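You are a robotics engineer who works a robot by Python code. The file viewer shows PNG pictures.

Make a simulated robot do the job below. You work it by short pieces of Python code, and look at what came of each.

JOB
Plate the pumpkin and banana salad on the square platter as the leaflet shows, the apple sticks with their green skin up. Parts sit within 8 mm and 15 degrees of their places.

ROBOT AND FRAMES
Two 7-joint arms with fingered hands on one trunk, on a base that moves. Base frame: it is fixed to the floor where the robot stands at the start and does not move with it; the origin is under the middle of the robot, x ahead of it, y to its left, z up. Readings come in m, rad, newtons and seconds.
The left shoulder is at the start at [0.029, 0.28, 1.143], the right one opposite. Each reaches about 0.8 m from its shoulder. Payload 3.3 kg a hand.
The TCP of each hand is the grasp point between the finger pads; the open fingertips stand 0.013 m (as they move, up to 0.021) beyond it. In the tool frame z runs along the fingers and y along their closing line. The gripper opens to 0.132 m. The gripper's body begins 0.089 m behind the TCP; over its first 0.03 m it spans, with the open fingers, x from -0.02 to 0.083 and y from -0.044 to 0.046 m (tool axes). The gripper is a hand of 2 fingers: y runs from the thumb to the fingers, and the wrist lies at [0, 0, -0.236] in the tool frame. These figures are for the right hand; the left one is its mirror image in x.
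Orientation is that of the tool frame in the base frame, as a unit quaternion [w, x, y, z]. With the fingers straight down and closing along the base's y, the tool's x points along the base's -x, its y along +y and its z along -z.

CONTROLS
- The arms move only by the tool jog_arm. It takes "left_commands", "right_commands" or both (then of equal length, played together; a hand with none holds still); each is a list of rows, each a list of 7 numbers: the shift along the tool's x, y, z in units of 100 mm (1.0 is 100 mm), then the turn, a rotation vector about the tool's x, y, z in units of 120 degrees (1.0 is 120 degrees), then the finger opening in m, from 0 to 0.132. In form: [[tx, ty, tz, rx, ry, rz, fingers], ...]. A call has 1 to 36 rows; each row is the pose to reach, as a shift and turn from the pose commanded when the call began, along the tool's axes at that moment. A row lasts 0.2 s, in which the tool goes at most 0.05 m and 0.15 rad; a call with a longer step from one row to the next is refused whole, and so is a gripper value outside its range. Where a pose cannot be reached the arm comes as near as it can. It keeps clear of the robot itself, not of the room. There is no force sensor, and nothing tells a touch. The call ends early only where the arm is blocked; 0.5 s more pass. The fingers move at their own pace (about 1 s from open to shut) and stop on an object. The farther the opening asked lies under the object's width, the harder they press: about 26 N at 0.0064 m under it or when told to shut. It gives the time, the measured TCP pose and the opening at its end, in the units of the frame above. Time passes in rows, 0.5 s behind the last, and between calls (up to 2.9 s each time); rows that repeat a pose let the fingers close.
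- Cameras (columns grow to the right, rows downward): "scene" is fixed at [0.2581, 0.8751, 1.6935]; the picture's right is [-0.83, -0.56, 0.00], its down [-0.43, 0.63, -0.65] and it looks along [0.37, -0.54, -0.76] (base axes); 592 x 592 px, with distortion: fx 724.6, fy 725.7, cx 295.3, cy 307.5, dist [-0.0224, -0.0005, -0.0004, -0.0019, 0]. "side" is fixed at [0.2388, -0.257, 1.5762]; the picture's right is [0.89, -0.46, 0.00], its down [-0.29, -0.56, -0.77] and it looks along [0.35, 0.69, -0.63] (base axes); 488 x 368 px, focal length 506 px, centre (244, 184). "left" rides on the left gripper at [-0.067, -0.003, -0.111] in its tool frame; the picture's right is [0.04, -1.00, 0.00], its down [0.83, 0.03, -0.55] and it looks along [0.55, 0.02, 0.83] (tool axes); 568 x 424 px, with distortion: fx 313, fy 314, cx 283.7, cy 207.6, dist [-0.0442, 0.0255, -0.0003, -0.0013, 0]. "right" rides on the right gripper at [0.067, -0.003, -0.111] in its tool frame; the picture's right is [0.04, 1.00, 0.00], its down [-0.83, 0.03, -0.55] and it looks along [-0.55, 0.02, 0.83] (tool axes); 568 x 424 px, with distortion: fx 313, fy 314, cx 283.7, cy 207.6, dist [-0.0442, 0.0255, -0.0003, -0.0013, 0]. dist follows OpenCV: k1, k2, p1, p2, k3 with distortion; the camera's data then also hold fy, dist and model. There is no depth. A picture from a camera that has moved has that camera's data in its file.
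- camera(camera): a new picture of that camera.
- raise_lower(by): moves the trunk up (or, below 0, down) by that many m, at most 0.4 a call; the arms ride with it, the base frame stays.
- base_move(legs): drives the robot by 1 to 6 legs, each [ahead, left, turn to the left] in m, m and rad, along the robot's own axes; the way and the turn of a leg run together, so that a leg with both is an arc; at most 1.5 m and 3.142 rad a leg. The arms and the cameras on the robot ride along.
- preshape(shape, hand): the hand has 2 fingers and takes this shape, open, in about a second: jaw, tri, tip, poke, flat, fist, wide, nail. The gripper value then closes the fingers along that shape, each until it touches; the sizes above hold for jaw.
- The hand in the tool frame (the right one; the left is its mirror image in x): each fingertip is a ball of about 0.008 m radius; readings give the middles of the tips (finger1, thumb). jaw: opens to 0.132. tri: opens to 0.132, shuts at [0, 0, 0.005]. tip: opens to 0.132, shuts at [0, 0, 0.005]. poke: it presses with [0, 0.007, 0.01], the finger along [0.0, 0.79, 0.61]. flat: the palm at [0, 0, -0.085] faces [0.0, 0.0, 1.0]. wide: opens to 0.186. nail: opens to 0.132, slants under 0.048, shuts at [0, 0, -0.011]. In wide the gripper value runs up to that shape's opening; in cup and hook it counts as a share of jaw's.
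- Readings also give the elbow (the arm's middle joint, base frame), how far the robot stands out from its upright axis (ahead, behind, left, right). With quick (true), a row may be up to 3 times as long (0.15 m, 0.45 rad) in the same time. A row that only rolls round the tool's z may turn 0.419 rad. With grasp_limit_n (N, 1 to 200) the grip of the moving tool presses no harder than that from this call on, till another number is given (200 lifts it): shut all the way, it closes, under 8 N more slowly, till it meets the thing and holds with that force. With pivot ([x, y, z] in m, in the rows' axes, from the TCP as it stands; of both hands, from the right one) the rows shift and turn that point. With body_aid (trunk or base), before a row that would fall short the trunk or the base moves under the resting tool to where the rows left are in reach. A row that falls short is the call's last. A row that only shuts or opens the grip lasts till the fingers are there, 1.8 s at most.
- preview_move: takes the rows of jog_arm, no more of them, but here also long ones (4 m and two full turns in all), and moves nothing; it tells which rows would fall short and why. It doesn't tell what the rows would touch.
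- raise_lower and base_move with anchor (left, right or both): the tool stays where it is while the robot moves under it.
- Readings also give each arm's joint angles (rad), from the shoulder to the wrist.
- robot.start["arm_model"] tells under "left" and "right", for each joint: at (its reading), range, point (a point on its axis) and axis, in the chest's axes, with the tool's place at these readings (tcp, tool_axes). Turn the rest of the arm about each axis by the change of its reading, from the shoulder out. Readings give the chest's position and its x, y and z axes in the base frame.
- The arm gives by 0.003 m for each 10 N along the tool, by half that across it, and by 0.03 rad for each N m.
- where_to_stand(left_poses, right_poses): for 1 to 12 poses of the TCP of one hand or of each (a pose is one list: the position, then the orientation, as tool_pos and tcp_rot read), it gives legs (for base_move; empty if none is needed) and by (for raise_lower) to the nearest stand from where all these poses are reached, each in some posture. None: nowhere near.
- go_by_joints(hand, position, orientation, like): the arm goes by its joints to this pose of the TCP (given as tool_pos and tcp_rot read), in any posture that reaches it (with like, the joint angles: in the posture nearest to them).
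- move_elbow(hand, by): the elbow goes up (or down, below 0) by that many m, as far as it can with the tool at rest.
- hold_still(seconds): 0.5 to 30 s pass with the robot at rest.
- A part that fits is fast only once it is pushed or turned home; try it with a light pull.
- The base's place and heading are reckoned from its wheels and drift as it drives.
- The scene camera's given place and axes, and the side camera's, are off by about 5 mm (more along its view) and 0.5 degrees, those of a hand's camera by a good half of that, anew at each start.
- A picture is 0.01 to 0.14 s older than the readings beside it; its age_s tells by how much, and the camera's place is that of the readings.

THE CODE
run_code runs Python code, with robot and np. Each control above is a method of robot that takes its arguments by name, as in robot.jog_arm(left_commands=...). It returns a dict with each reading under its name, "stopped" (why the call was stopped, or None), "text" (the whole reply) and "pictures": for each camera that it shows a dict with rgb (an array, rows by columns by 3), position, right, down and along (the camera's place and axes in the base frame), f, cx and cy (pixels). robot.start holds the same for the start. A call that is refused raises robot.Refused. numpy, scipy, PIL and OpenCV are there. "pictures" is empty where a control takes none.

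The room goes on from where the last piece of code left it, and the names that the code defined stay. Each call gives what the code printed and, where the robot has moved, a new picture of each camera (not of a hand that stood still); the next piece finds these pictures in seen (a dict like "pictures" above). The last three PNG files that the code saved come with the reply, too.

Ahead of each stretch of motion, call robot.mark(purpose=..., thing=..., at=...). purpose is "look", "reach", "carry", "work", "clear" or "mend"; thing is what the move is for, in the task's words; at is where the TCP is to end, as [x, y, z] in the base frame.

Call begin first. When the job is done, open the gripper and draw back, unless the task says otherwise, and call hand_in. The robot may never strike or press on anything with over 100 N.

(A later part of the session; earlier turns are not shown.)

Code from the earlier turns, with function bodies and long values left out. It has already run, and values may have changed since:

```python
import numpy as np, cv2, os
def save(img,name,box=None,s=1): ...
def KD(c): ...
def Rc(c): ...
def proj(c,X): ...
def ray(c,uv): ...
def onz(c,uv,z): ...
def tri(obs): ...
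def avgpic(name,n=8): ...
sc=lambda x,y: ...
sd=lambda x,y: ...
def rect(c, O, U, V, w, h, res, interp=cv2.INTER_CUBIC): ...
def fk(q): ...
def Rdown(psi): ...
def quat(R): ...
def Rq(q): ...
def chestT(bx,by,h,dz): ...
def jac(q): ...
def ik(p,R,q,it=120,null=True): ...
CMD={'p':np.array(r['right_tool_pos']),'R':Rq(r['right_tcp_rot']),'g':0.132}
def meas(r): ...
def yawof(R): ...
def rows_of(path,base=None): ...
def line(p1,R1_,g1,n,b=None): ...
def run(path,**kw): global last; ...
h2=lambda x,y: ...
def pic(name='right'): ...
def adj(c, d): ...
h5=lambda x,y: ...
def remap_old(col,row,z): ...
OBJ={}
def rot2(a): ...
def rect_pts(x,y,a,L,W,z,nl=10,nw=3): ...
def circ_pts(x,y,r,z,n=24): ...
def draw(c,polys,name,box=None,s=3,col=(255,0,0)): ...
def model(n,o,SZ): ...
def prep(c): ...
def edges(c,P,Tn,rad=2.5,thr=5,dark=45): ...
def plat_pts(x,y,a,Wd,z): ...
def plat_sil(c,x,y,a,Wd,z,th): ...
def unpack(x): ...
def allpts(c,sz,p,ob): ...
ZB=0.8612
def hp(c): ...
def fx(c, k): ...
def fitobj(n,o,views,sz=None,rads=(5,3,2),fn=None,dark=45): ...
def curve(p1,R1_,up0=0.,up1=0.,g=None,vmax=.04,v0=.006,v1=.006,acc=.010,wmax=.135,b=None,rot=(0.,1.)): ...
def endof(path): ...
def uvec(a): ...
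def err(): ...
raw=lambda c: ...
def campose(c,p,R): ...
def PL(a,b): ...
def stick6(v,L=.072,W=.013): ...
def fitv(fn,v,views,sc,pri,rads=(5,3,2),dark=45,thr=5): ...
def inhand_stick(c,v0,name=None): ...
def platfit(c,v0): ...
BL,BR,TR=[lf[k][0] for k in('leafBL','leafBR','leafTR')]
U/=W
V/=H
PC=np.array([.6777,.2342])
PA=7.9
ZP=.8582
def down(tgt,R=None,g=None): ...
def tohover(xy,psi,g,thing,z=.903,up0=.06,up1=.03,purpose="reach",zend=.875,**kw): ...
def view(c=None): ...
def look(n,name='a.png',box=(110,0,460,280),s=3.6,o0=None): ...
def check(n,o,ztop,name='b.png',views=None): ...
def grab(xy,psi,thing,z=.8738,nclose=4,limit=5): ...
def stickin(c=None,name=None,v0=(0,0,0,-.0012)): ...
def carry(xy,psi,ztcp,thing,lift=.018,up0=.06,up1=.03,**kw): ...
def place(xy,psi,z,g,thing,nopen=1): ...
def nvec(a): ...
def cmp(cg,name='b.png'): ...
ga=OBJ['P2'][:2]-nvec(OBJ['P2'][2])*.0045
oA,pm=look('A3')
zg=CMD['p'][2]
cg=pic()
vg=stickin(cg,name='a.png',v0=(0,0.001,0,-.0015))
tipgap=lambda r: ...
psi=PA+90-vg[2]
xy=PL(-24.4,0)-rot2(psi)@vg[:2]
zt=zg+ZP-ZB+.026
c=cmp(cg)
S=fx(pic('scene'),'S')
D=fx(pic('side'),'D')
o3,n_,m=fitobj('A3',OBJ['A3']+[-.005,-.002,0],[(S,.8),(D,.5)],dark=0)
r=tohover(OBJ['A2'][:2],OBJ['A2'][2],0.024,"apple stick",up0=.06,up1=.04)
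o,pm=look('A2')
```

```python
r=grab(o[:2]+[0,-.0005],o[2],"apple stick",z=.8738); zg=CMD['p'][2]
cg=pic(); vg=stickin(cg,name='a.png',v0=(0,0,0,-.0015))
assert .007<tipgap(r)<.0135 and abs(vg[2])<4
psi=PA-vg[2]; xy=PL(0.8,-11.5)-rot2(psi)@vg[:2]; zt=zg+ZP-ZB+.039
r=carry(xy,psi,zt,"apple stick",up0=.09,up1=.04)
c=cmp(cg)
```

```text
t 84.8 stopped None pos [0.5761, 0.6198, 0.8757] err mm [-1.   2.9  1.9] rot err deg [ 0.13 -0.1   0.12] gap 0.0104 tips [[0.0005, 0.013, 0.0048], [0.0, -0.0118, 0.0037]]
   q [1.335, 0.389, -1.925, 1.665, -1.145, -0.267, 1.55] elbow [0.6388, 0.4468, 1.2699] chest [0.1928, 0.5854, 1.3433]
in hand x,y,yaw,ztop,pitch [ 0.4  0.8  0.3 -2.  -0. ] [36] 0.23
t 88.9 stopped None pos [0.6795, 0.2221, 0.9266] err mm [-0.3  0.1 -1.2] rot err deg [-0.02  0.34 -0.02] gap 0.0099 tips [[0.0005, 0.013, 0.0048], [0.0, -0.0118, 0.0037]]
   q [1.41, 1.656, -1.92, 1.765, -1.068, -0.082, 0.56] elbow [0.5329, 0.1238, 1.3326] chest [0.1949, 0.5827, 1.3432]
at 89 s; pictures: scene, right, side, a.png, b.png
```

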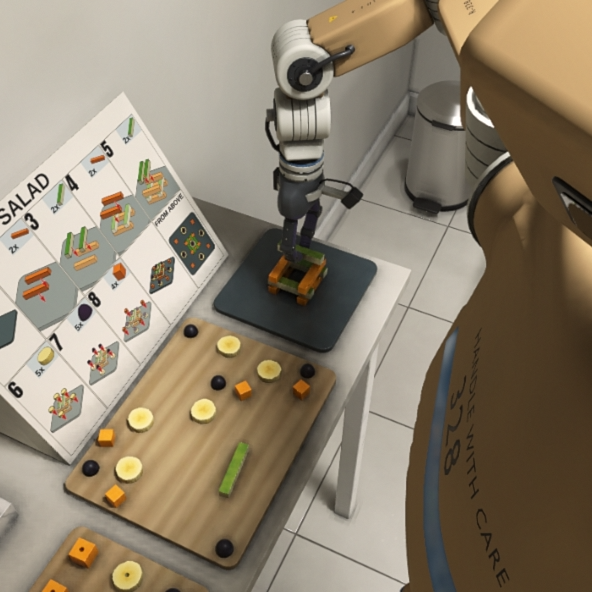

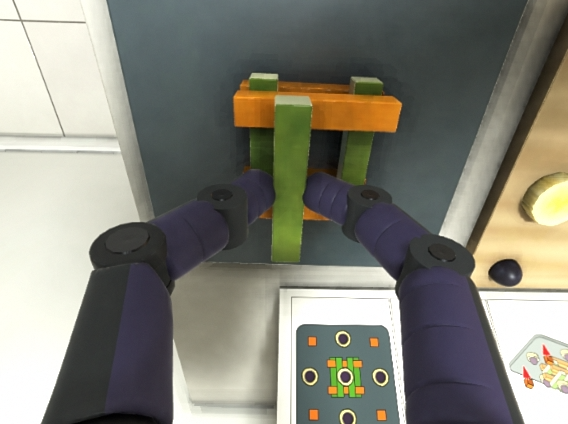

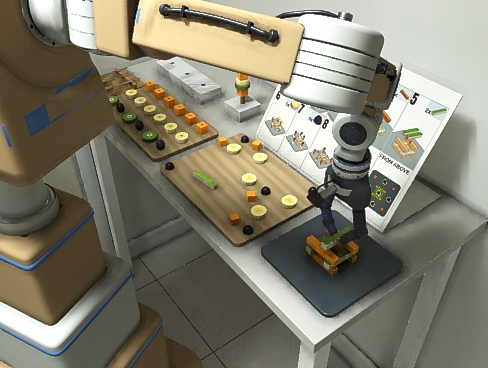

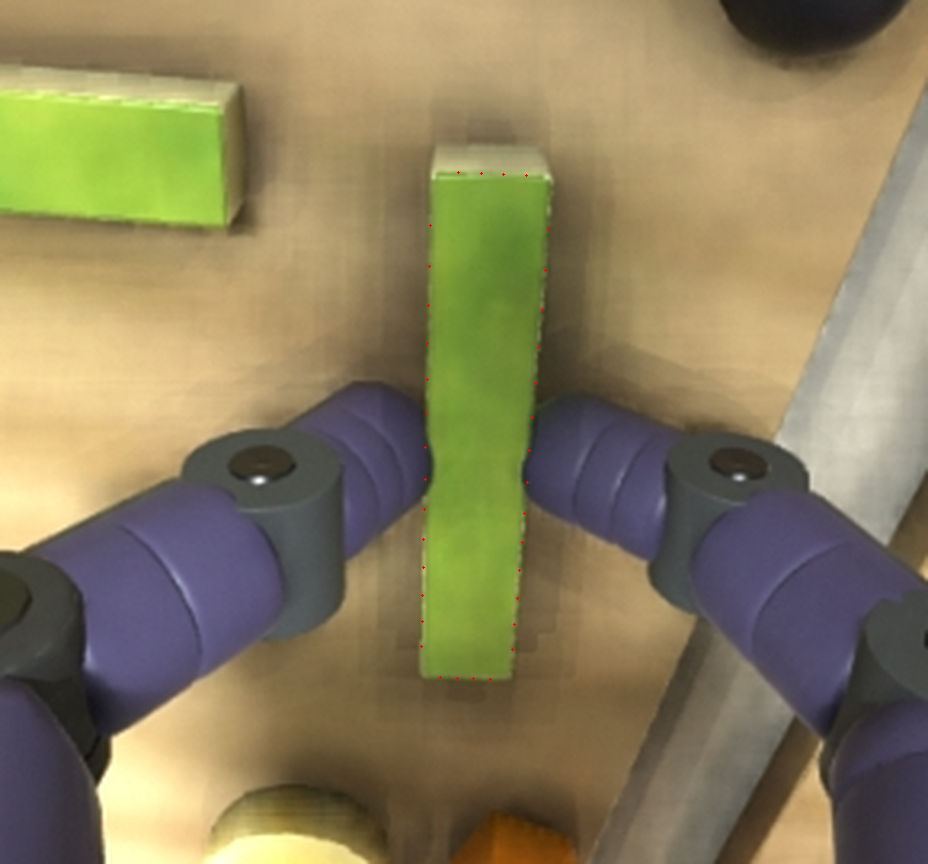

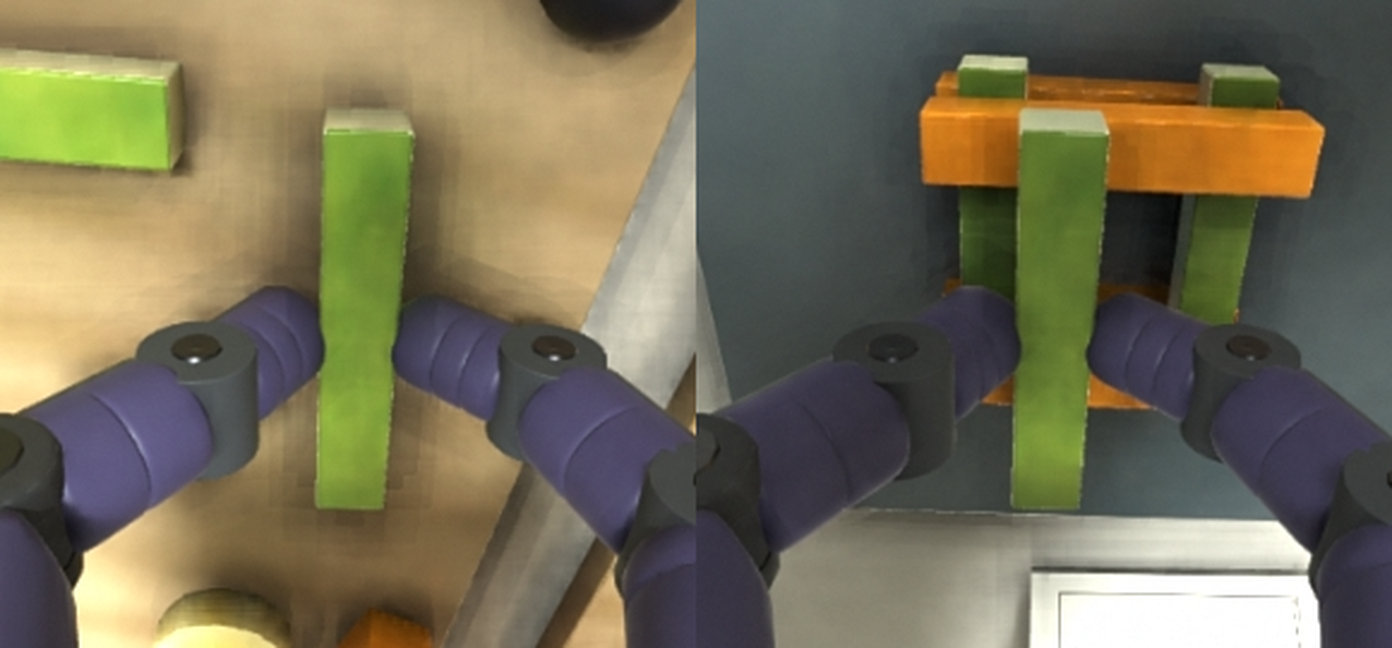

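```python
c1,c2=place(xy+[.0003,-.0003],psi,zt+.0014,0.024,"apple stick")
r=tohover(OBJ['A3'][:2],OBJ['A3'][2]-90,0.086,"apple stick",up0=.07,up1=.04,z=.908)
o,pm=look('A3',box=(60,0,510,300),s=3)
check('A2',[*PL(0,-11.5),PA],ZP+.052,views='D')
```

```text
t 90.0 stopped None pos [0.6794, 0.2215, 0.9124] err mm [-0.7 -0.2  1.2] rot err deg [ 0.12 -0.11 -0.13] gap 0.0099 tips [[0.0005, 0.013, 0.0048], [0.0, -0.0118, 0.0037]]
   q [1.372, 1.632, -1.957, 1.733, -0.983, -0.079, 0.55] elbow [0.5393, 0.1294, 1.3296] chest [0.1937, 0.5826, 1.3423]
t 91.0 stopped None pos [0.6792, 0.2219, 0.9113] err mm [-0.9  0.2  0.1] rot err deg [ 0.12 -0.11 -0.13] gap 0.0243 tips [[-0.0003, 0.0196, 0.0046], [0.0001, -0.0203, 0.0048]]
   q [1.37, 1.63, -1.96, 1.733, -0.979, -0.08, 0.552] elbow [0.5393, 0.1294, 1.3296] chest [0.1946, 0.5821, 1.3435]
t 94.6 stopped None pos [0.5608, 0.5473, 0.908] err mm [-0.2  0.8  0. ] rot err deg [ 0.13 -0.1  -0.33] gap 0.085 tips [[0.0004, 0.0511, 0.0056], [0.0, -0.0509, 0.0046]]
   q [1.422, 0.609, -1.967, 2.054, -1.189, -0.335, 1.731] elbow [0.6523, 0.3886, 1.2932] chest [0.194, 0.5853, 1.3406]
A3 seen [561.7 546.4 106.5] map [561.  546.5 106.3] [26] 0.21478999801266133 rel. to tcp (fwd,left) [ 0.6 -0.7]
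A2 on platter (a,b mm, yaw) [  1.5 -10.9] -0.0 [26] 0.071556398737282
at 95 s; pictures: scene, right, side, c.png, a.png, b.png
```

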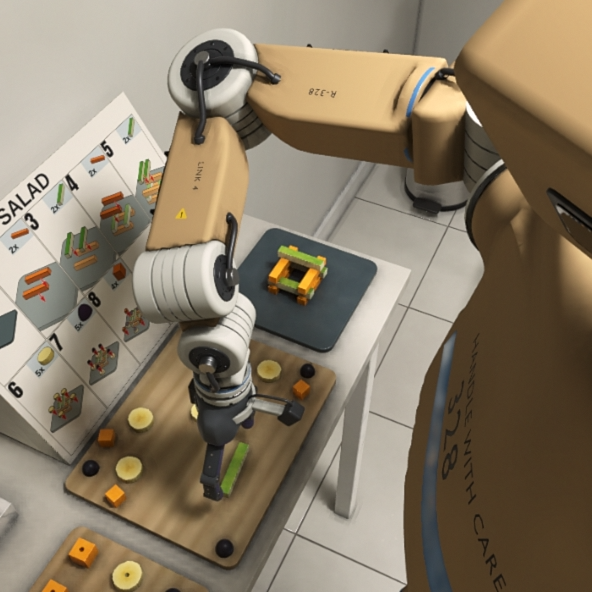

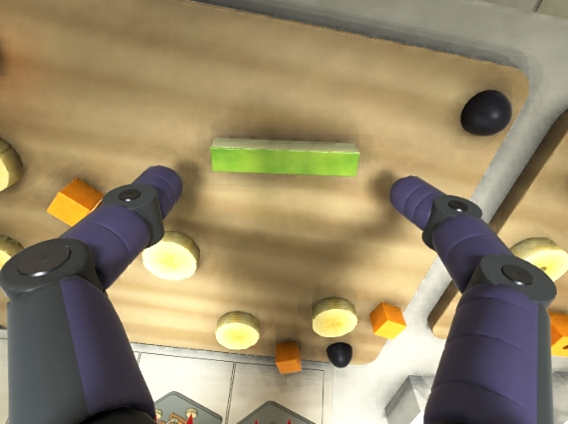

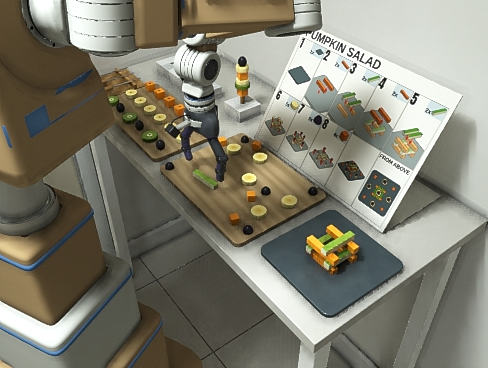

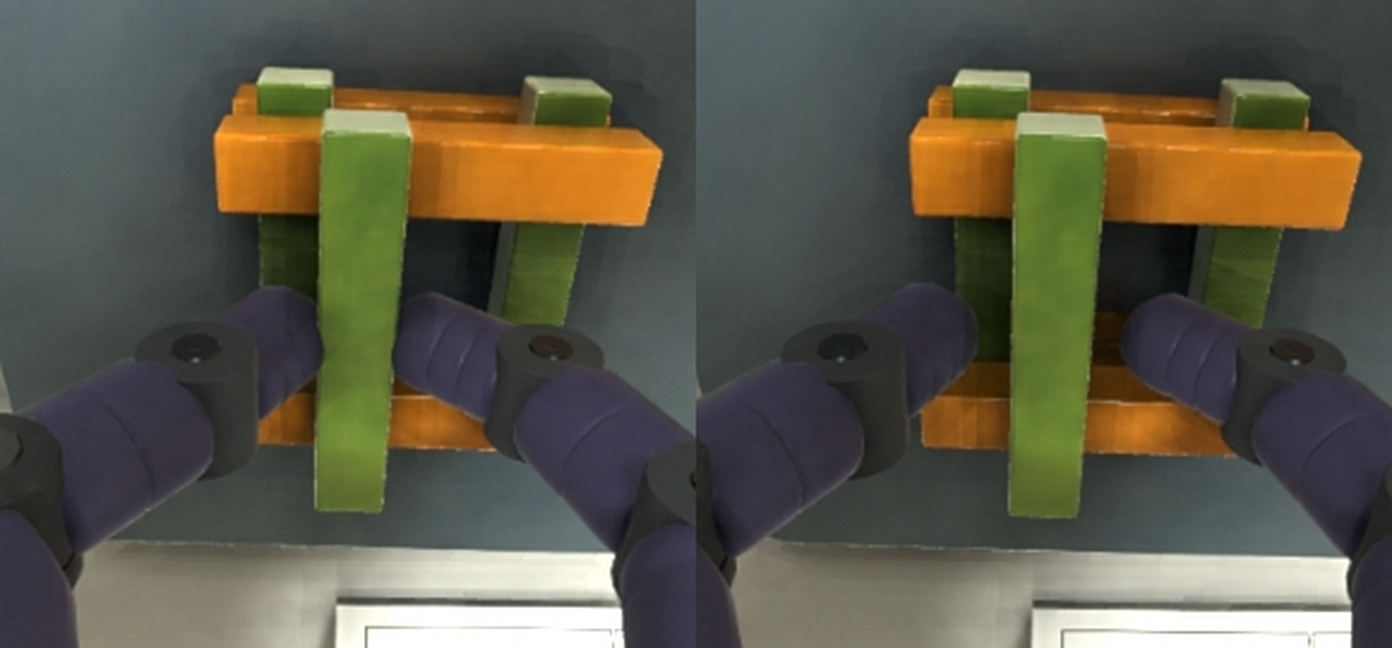

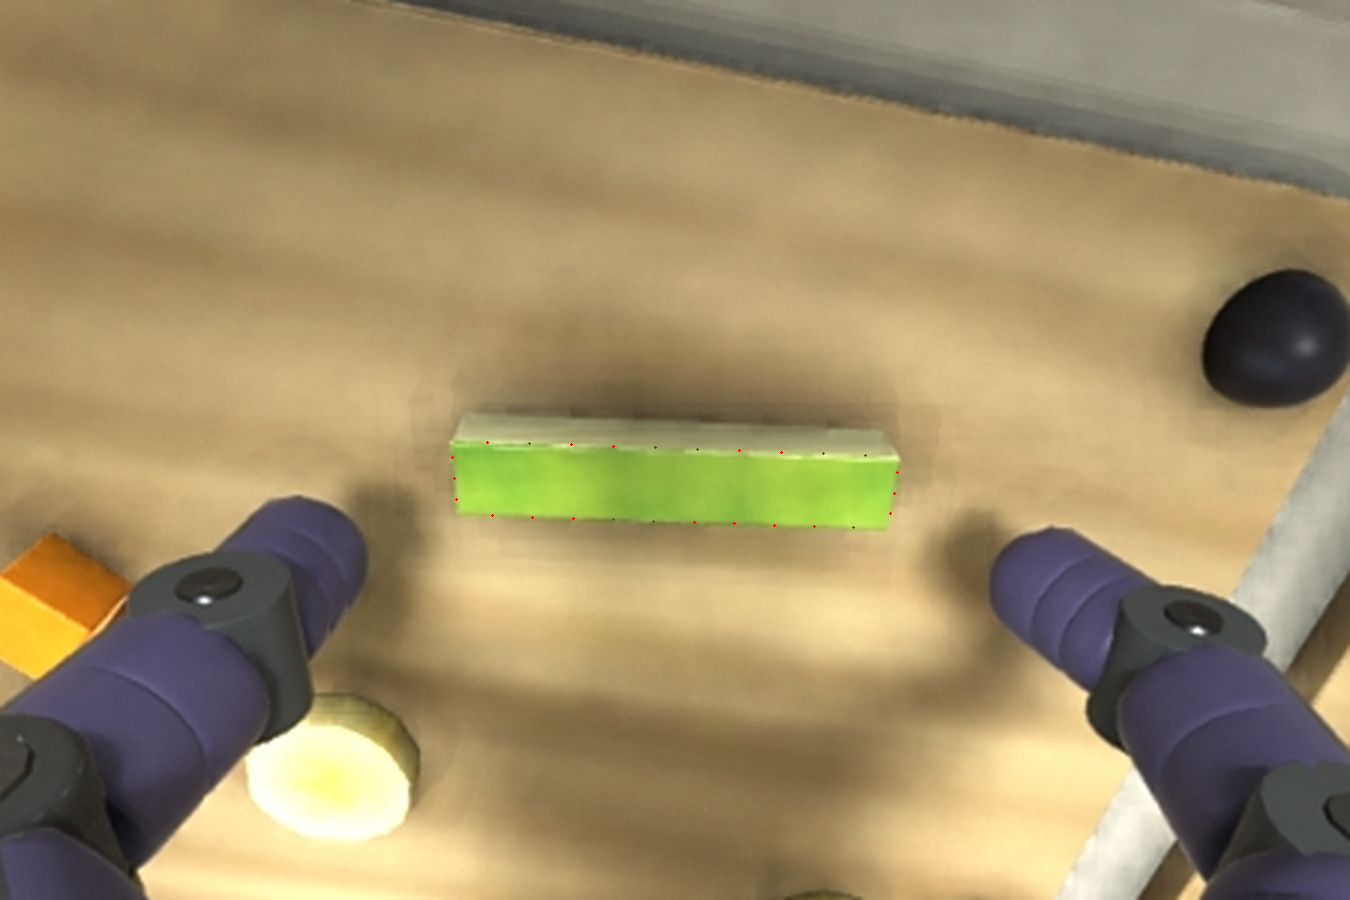

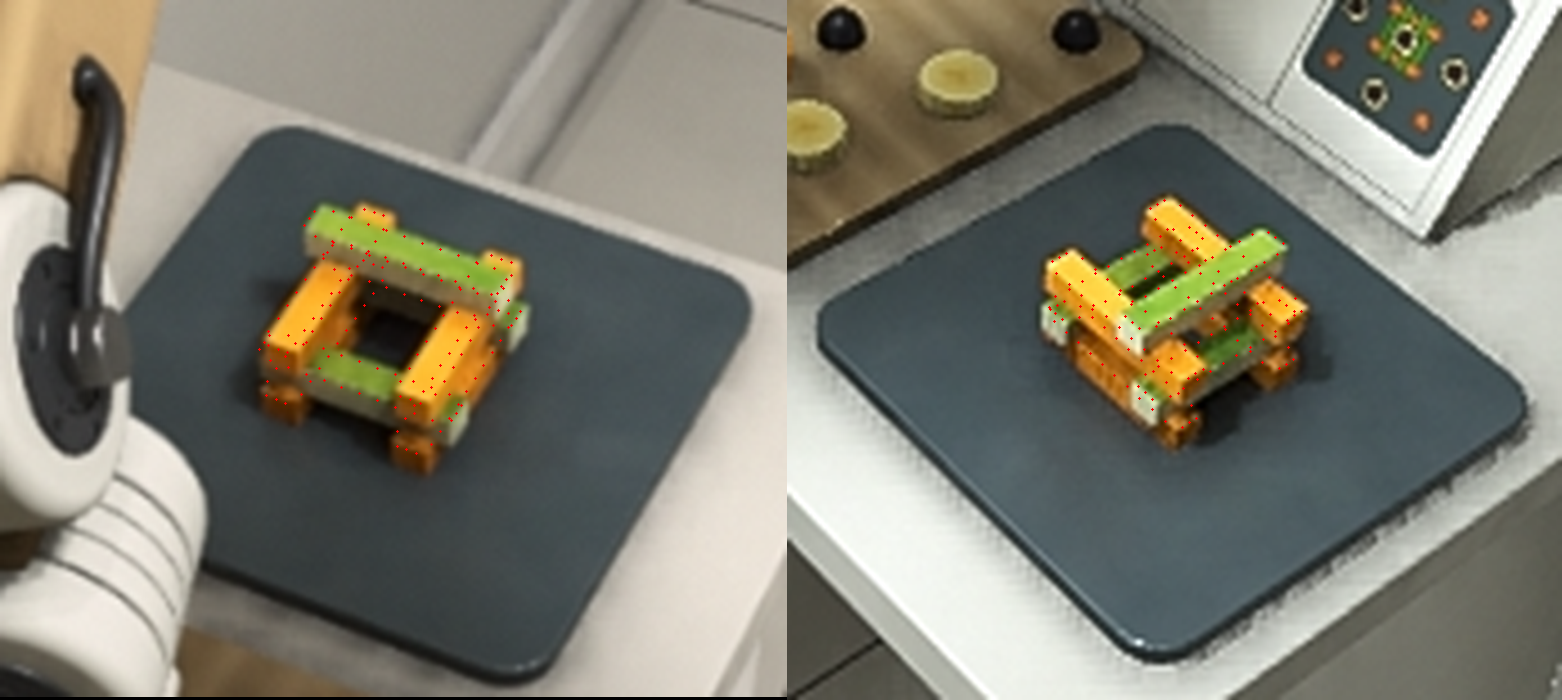

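```python
r=grab(o[:2]+[0,-.001],o[2]-90,"apple stick",z=.8733,nclose=5); zg=CMD['p'][2]
cg=pic(); ct=campose(cg,np.zeros(3),Rdown(0))
vg,n_,m=fitv(stick6,[0,0,90,-.001,0],[(ct,2)],[.001,.001,1,.001,1],np.array([.02,.02,20,.002,.3]),dark=0,thr=8); print(vg*[1e3,1e3,1,1e3,1],n_,m)
draw(ct,[stick6(vg)[0]],'a.png',(140,100,430,280),4.5)
assert .066<tipgap(r)<.073 and abs(vg[2]-90)<4 and abs(vg[0])<.003
psi=PA+180-vg[2]; xy=PL(0.6,11.6)-rot2(psi)@vg[:2]; zt=zg+ZP-ZB+.039
r=carry(xy,psi,zt,"apple stick",up0=.09,up1=.045,lift=.021,rot=(0,.92))
c=cmp(cg)
```

```text
t 97.5 stopped None pos [0.5605, 0.5474, 0.8758] err mm [-1.2  2.   2.5] rot err deg [ 0.45  0.07 -0.47] gap 0.0774 tips [[-0.0004, 0.0459, 0.0048], [-0.0005, -0.0485, 0.005]]
   q [1.335, 0.602, -1.988, 1.958, -1.11, -0.391, 1.632] elbow [0.6515, 0.3838, 1.2719] chest [0.1935, 0.5871, 1.3402]
[ 0.97  -0.365 90.867 -1.304 -0.013] [36] 0.23
Traceback (most recent call last):
  File "code40", line 6, in <module>
    assert .066<tipgap(r)<.073 and abs(vg[2]-90)<4 and abs(vg[0])<.003
           ^^^^^^^^^^^^^^^^^^^^^^^^^^^^^^^^^^^^^^^^^^^^^^^^^^^^^^^^^^^
AssertionError
at 97 s; pictures: scene, right, side, a.png
```

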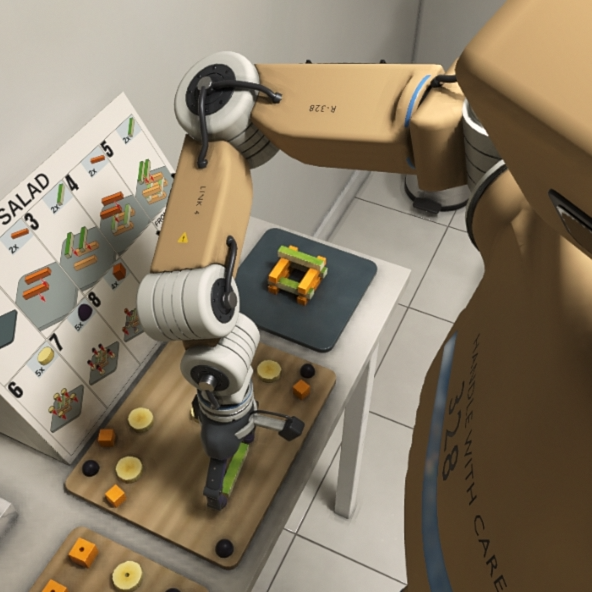

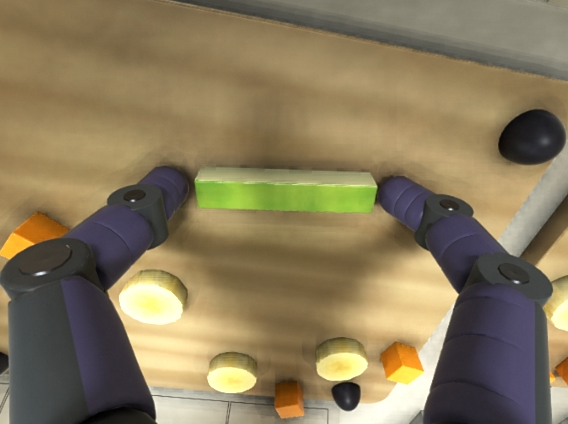

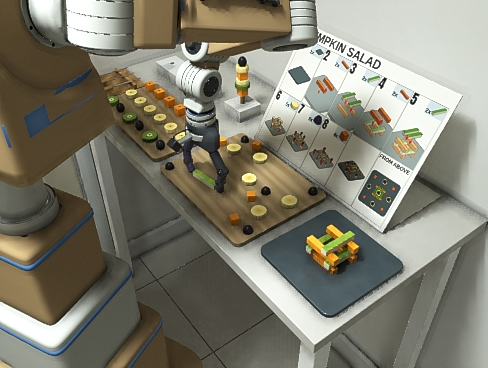

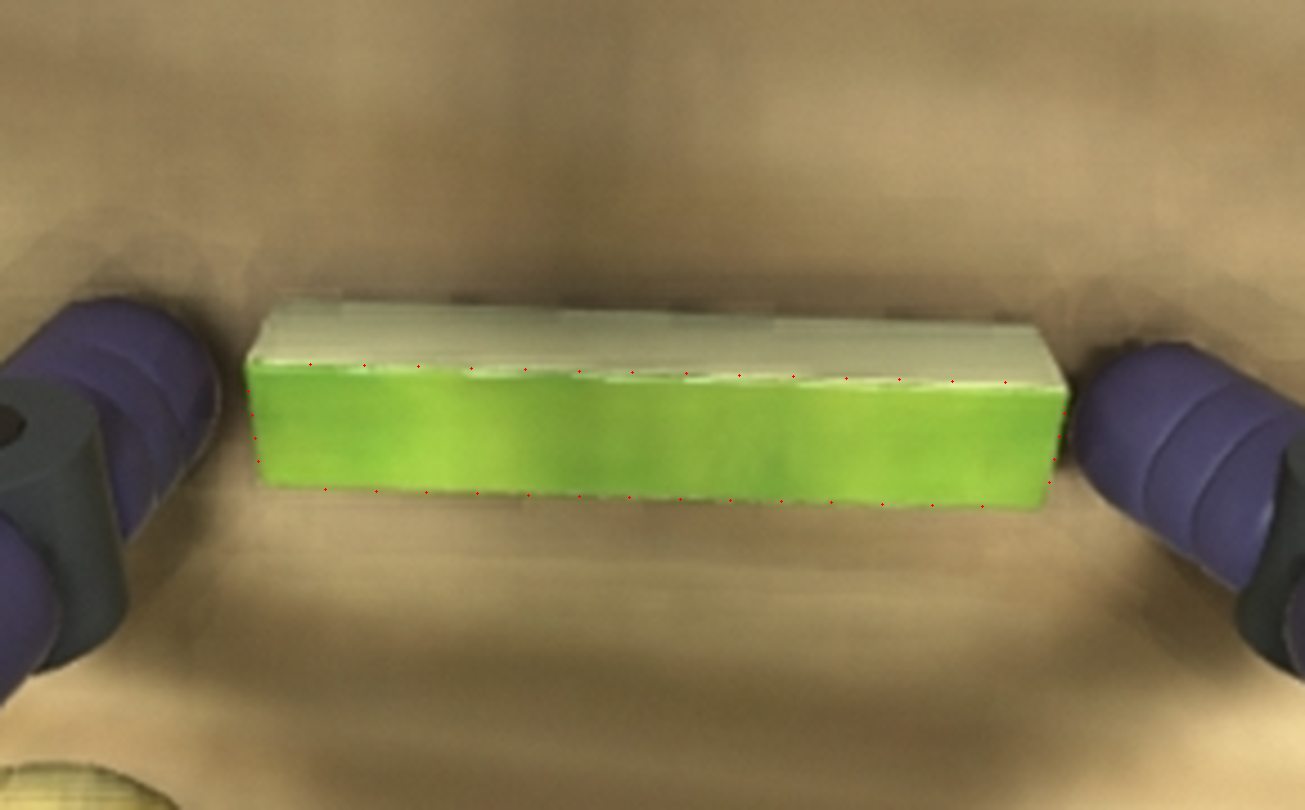

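```python
r=run([(CMD['p']+[0,0,.001],CMD['R'],0.0)]*3); zg=CMD['p'][2]
cg=pic(); ct=campose(cg,np.zeros(3),Rdown(0))
vg,n_,m=fitv(stick6,[0,0,90,-.001,0],[(ct,2)],[.001,.001,1,.001,1],np.array([.02,.02,20,.002,.3]),dark=0,thr=8); print(vg*[1e3,1e3,1,1e3,1],n_,m)
draw(ct,[stick6(vg)[0]],'a.png',(140,100,430,280),4.5)
```

```text
t 98.2 stopped None pos [0.5614, 0.5468, 0.8758] err mm [-0.3  1.4  1.5] rot err deg [ 0.34  0.05 -0.36] gap 0.0676 tips [[-0.0001, 0.0415, 0.0047], [0.0001, -0.0434, 0.0053]]
   q [1.335, 0.604, -1.988, 1.96, -1.112, -0.389, 1.632] elbow [0.6515, 0.3838, 1.2719] chest [0.1935, 0.5867, 1.3402]
[ 1.789 -0.849 90.578 -2.868 -0.007] [36] 0.34
at 98 s; pictures: scene, right, side, a.png
```

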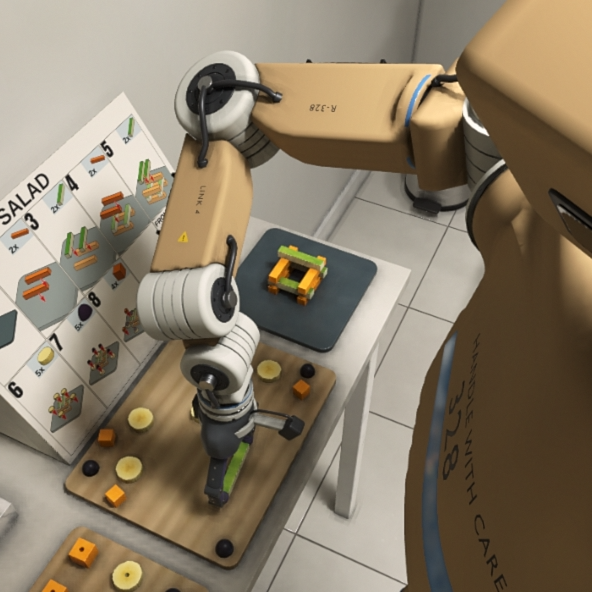

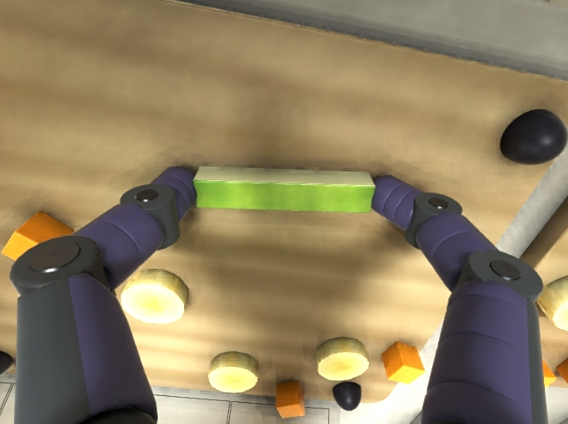

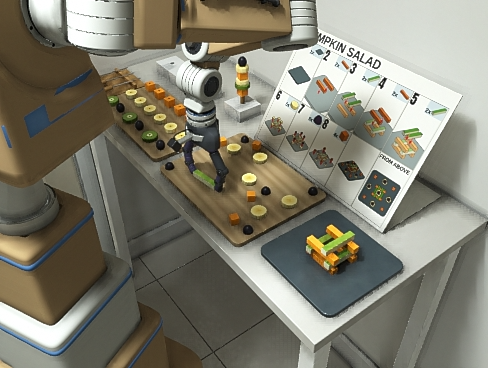

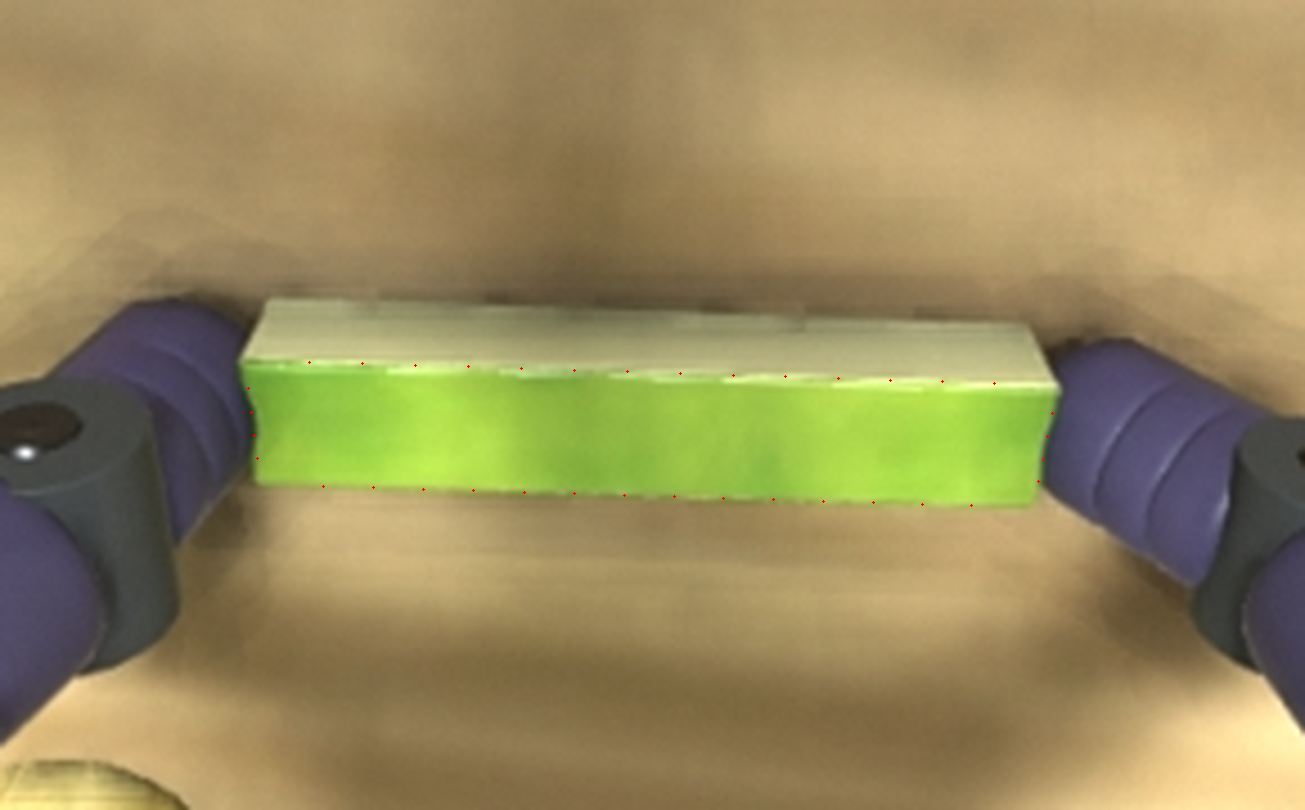

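```python
vg[0]=.001
psi=PA+180-vg[2]; xy=PL(0.6,11.6)-rot2(psi)@vg[:2]; zt=.8740+ZP-ZB+.039
r=carry(xy,psi,zt,"apple stick",up0=.09,up1=.045,lift=.021,rot=(0,.92))
c=cmp(cg)
```

```text
t 102.6 stopped None pos [0.6744, 0.2454, 0.9326] err mm [-1.6  0.7  1.6] rot err deg [ 0.31  0.18 -0.19] gap 0.0672 tips [[-0.0003, 0.0404, 0.0046], [0.0001, -0.0434, 0.0053]]
   q [1.534, 1.637, -2.005, 1.829, -1.107, -0.11, -0.923] elbow [0.5376, 0.1296, 1.3316] chest [0.1938, 0.5826, 1.3428]
at 103 s; pictures: scene, right, side, b.png
```

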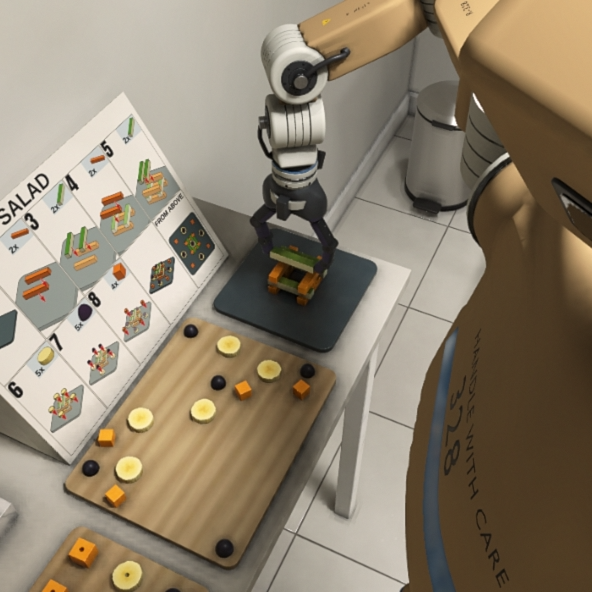

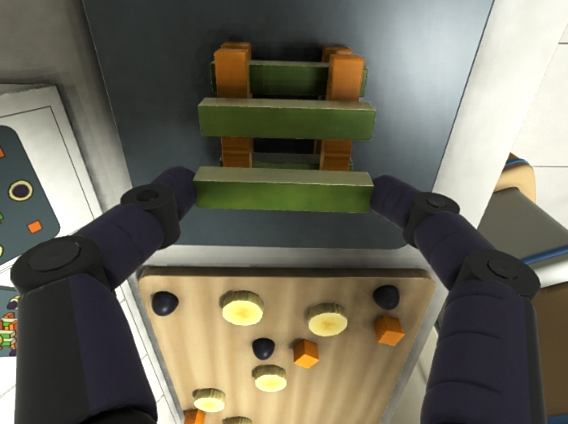

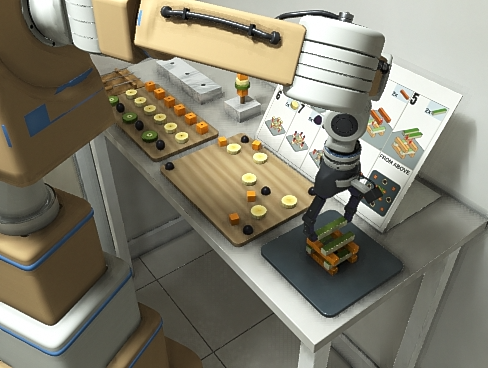

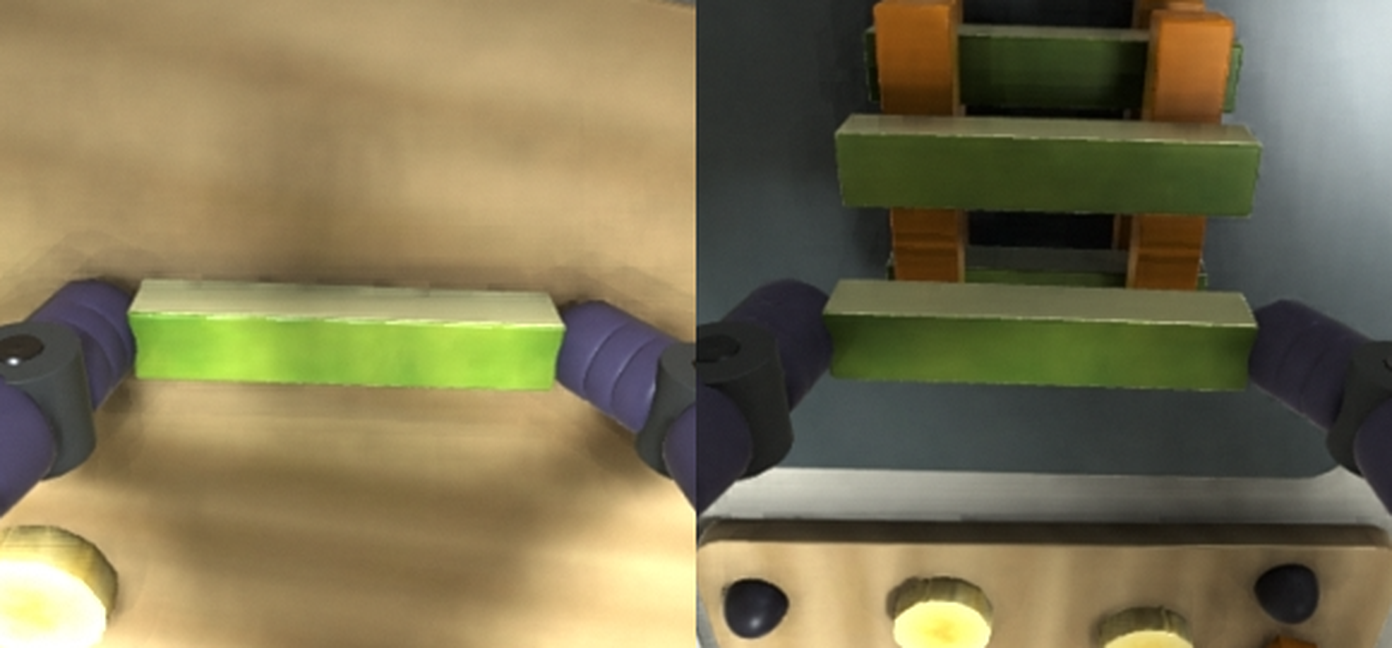

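```python
c1,c2=place(xy+[.0005,-.0005],psi,zt+.0014,0.086,"apple stick")
GH=.018
OBS={}  # name: (x,y,radius,top)
for n,o_ in OBJ.items():
    if n[0] in 'bcg': OBS[n]=(o_[0],o_[1],dict(b=.0165,c=.012,g=.0105)[n[0]],ZB+dict(b=.011,c=.017,g=GH)[n[0]])
LN=np.cross(U,V); LN*=np.sign(LN[2])
def spheres(p,R,g,held):
    S_=[]
    for s in(-1,1):
        a=np.array([0,s*(g/2+.008),.005]); b=np.array([0,s*(g/2+.020),-.017]); c=np.array([0,s*(.3*g+.043),-.044])
        S_+=[(a,.0085),((a+b)/2,.009),(b,.012),((b+c)/2,.012),(c,.014)]
    S_+=[(np.array([.07,0,-.108]),.022),(np.array([0,0,-.11]),.045)]
    if held: 
        for t in np.arange(8)*np.pi/4: S_.append((np.array([(held-.005)*np.cos(t),(held-.005)*np.sin(t),.009]),.006))
    return np.array([p+R@s[0] for s in S_]),np.array([s[1] for s in S_])
def clearance(path,gs,held=0,skip=()):
    pts=[(CMD['p'],CMD['R'])]+[(p,R) for p,R,_ in path]; best=(1,None)
    for i in range(len(pts)-1):
        for t in(.25,.5,.75,1):
            p=pts[i][0]*(1-t)+pts[i+1][0]*t; R=Rdown(yawof(pts[i][1])*(1-t)+yawof(pts[i+1][1])*t)
            low=np.linalg.norm(p[:2]-pts[0][0][:2])<.003
            for g in (gs[:1] if i<2 else gs):
                X,r_=spheres(p,R,g,held)
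                ab=np.abs((X[:,:2]-PC)@rot2(PA)); d={'stack':np.sqrt((np.maximum(ab-.037,0)**2).sum(1)+np.maximum(X[:,2]-ZP-.053,0)**2)-r_}
                for n,(x_,y_,rr,top) in OBS.items():
                    if n not in skip: d[n]=np.hypot(np.maximum(np.hypot(X[:,0]-x_,X[:,1]-y_)-rr,0),np.maximum(X[:,2]-top,0))-r_
                d['leaflet']=(X-BR)@LN-r_
                if low: continue
                for n,v in d.items():
                    if v.min()<best[0]: best=(round(float(v.min()),4),n,i)
    return best
def plan(xyz,psi,g,gs,held=0,skip=(),need=.009,v0=.005,acc=.008,**kw):
    cand=sorted([(a,b) for a in(.05,.065,.08,.1,.12,.14) for b in(.03,.045,.06,.08,.1,.12)],key=lambda t:t[0]+t[1]); bst=None
    for a,b in cand:
        path=curve(xyz,Rdown(psi),up0=a,up1=b,g=g,v0=v0,acc=acc,**kw); cl=clearance(path,gs,held,skip)
        if bst is None or cl[0]>bst[1][0]+.0005: bst=(path,cl,a,b)
        if cl[0]>=need: break
    path,cl,a,b=bst; print('plan up',a,b,'clear',cl,'rows',len(path),'top',round(max(p[2] for p,_,_ in path),3))
    assert cl[0]>.004
    path=[(p,R,CMD['g'] if i<2 else g) for i,(p,R,_) in enumerate(path)]
    pv=robot.preview_move(right_commands=rows_of(path)); assert 'every row is in reach' in pv['text'],pv['text']
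    return path
def reach(xy,psi,g,thing,z=.903,skip=(),**kw):
    path=plan(np.r_[xy,z],psi,g,[CMD['g'],g],skip=skip,**kw)
    robot.mark(purpose="reach",thing=thing,at=[float(xy[0]),float(xy[1]),.875]); return run(path)
def carry2(xy,psi,zt,thing,w,held,lift=.018,skip=(),**kw):
    path=plan(np.r_[xy,zt+lift],psi,0.0,[w],held,skip=skip,v0=.004,acc=.007,**kw)
    robot.mark(purpose="carry",thing=thing,at=[float(xy[0]),float(xy[1]),float(zt)]); return run(path)
r=reach(OBJ['b1'][:2],PA+90,0.044,"banana slice")
o,pm=look('b1')
check('A3',[*PL(0,11.5),PA],ZP+.052,views='D')
```

```text
t 103.4 stopped None pos [0.6761, 0.244, 0.9129] err mm [-0.4 -0.2  1.5] rot err deg [ 0.31  0.18 -0.27] gap 0.0672 tips [[-0.0003, 0.0404, 0.0046], [0.0001, -0.0434, 0.0053]]
   q [1.482, 1.597, -2.051, 1.785, -1.009, -0.108, -0.932] elbow [0.5496, 0.1338, 1.3307] chest [0.1937, 0.5826, 1.3428]
t 104.4 stopped None pos [0.6756, 0.2432, 0.9124] err mm [-0.9 -1.   1. ] rot err deg [ 0.24  0.1  -0.27] gap 0.0846 tips [[-0.0006, 0.0508, 0.0055], [0.0004, -0.0528, 0.005]]
   q [1.48, 1.597, -2.053, 1.784, -1.004, -0.11, -0.934] elbow [0.5496, 0.1338, 1.3307] chest [0.1938, 0.5826, 1.3428]
plan up 0.05 0.03 clear (0.0104, 'g_farR', 8) rows 9 top 0.943
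t 106.6 stopped None pos [0.6844, 0.3967, 0.9018] err mm [-1.7  0.9 -1.2] rot err deg [ 0.08  0.09 -0.36] gap 0.0434 tips [[-0.0001, 0.0309, 0.0051], [0.0002, -0.0304, 0.0049]]
   q [1.504, 1.141, -2.091, 1.82, -1.007, -0.166, -0.457] elbow [0.6322, 0.236, 1.3223] chest [0.1949, 0.5831, 1.3439]
b1 seen [685.9 395.3  -0. ] map [686.1 395.8  -0. ] [24] 0.5173392404384302 rel. to tcp (fwd,left) [-1.1 -0.5]
A3 on platter (a,b mm, yaw) [ 2.6 12.7] -0.6 [26] 0.09138042756519815
at 107 s; pictures: scene, right, side, c.png, a.png, b.png
```

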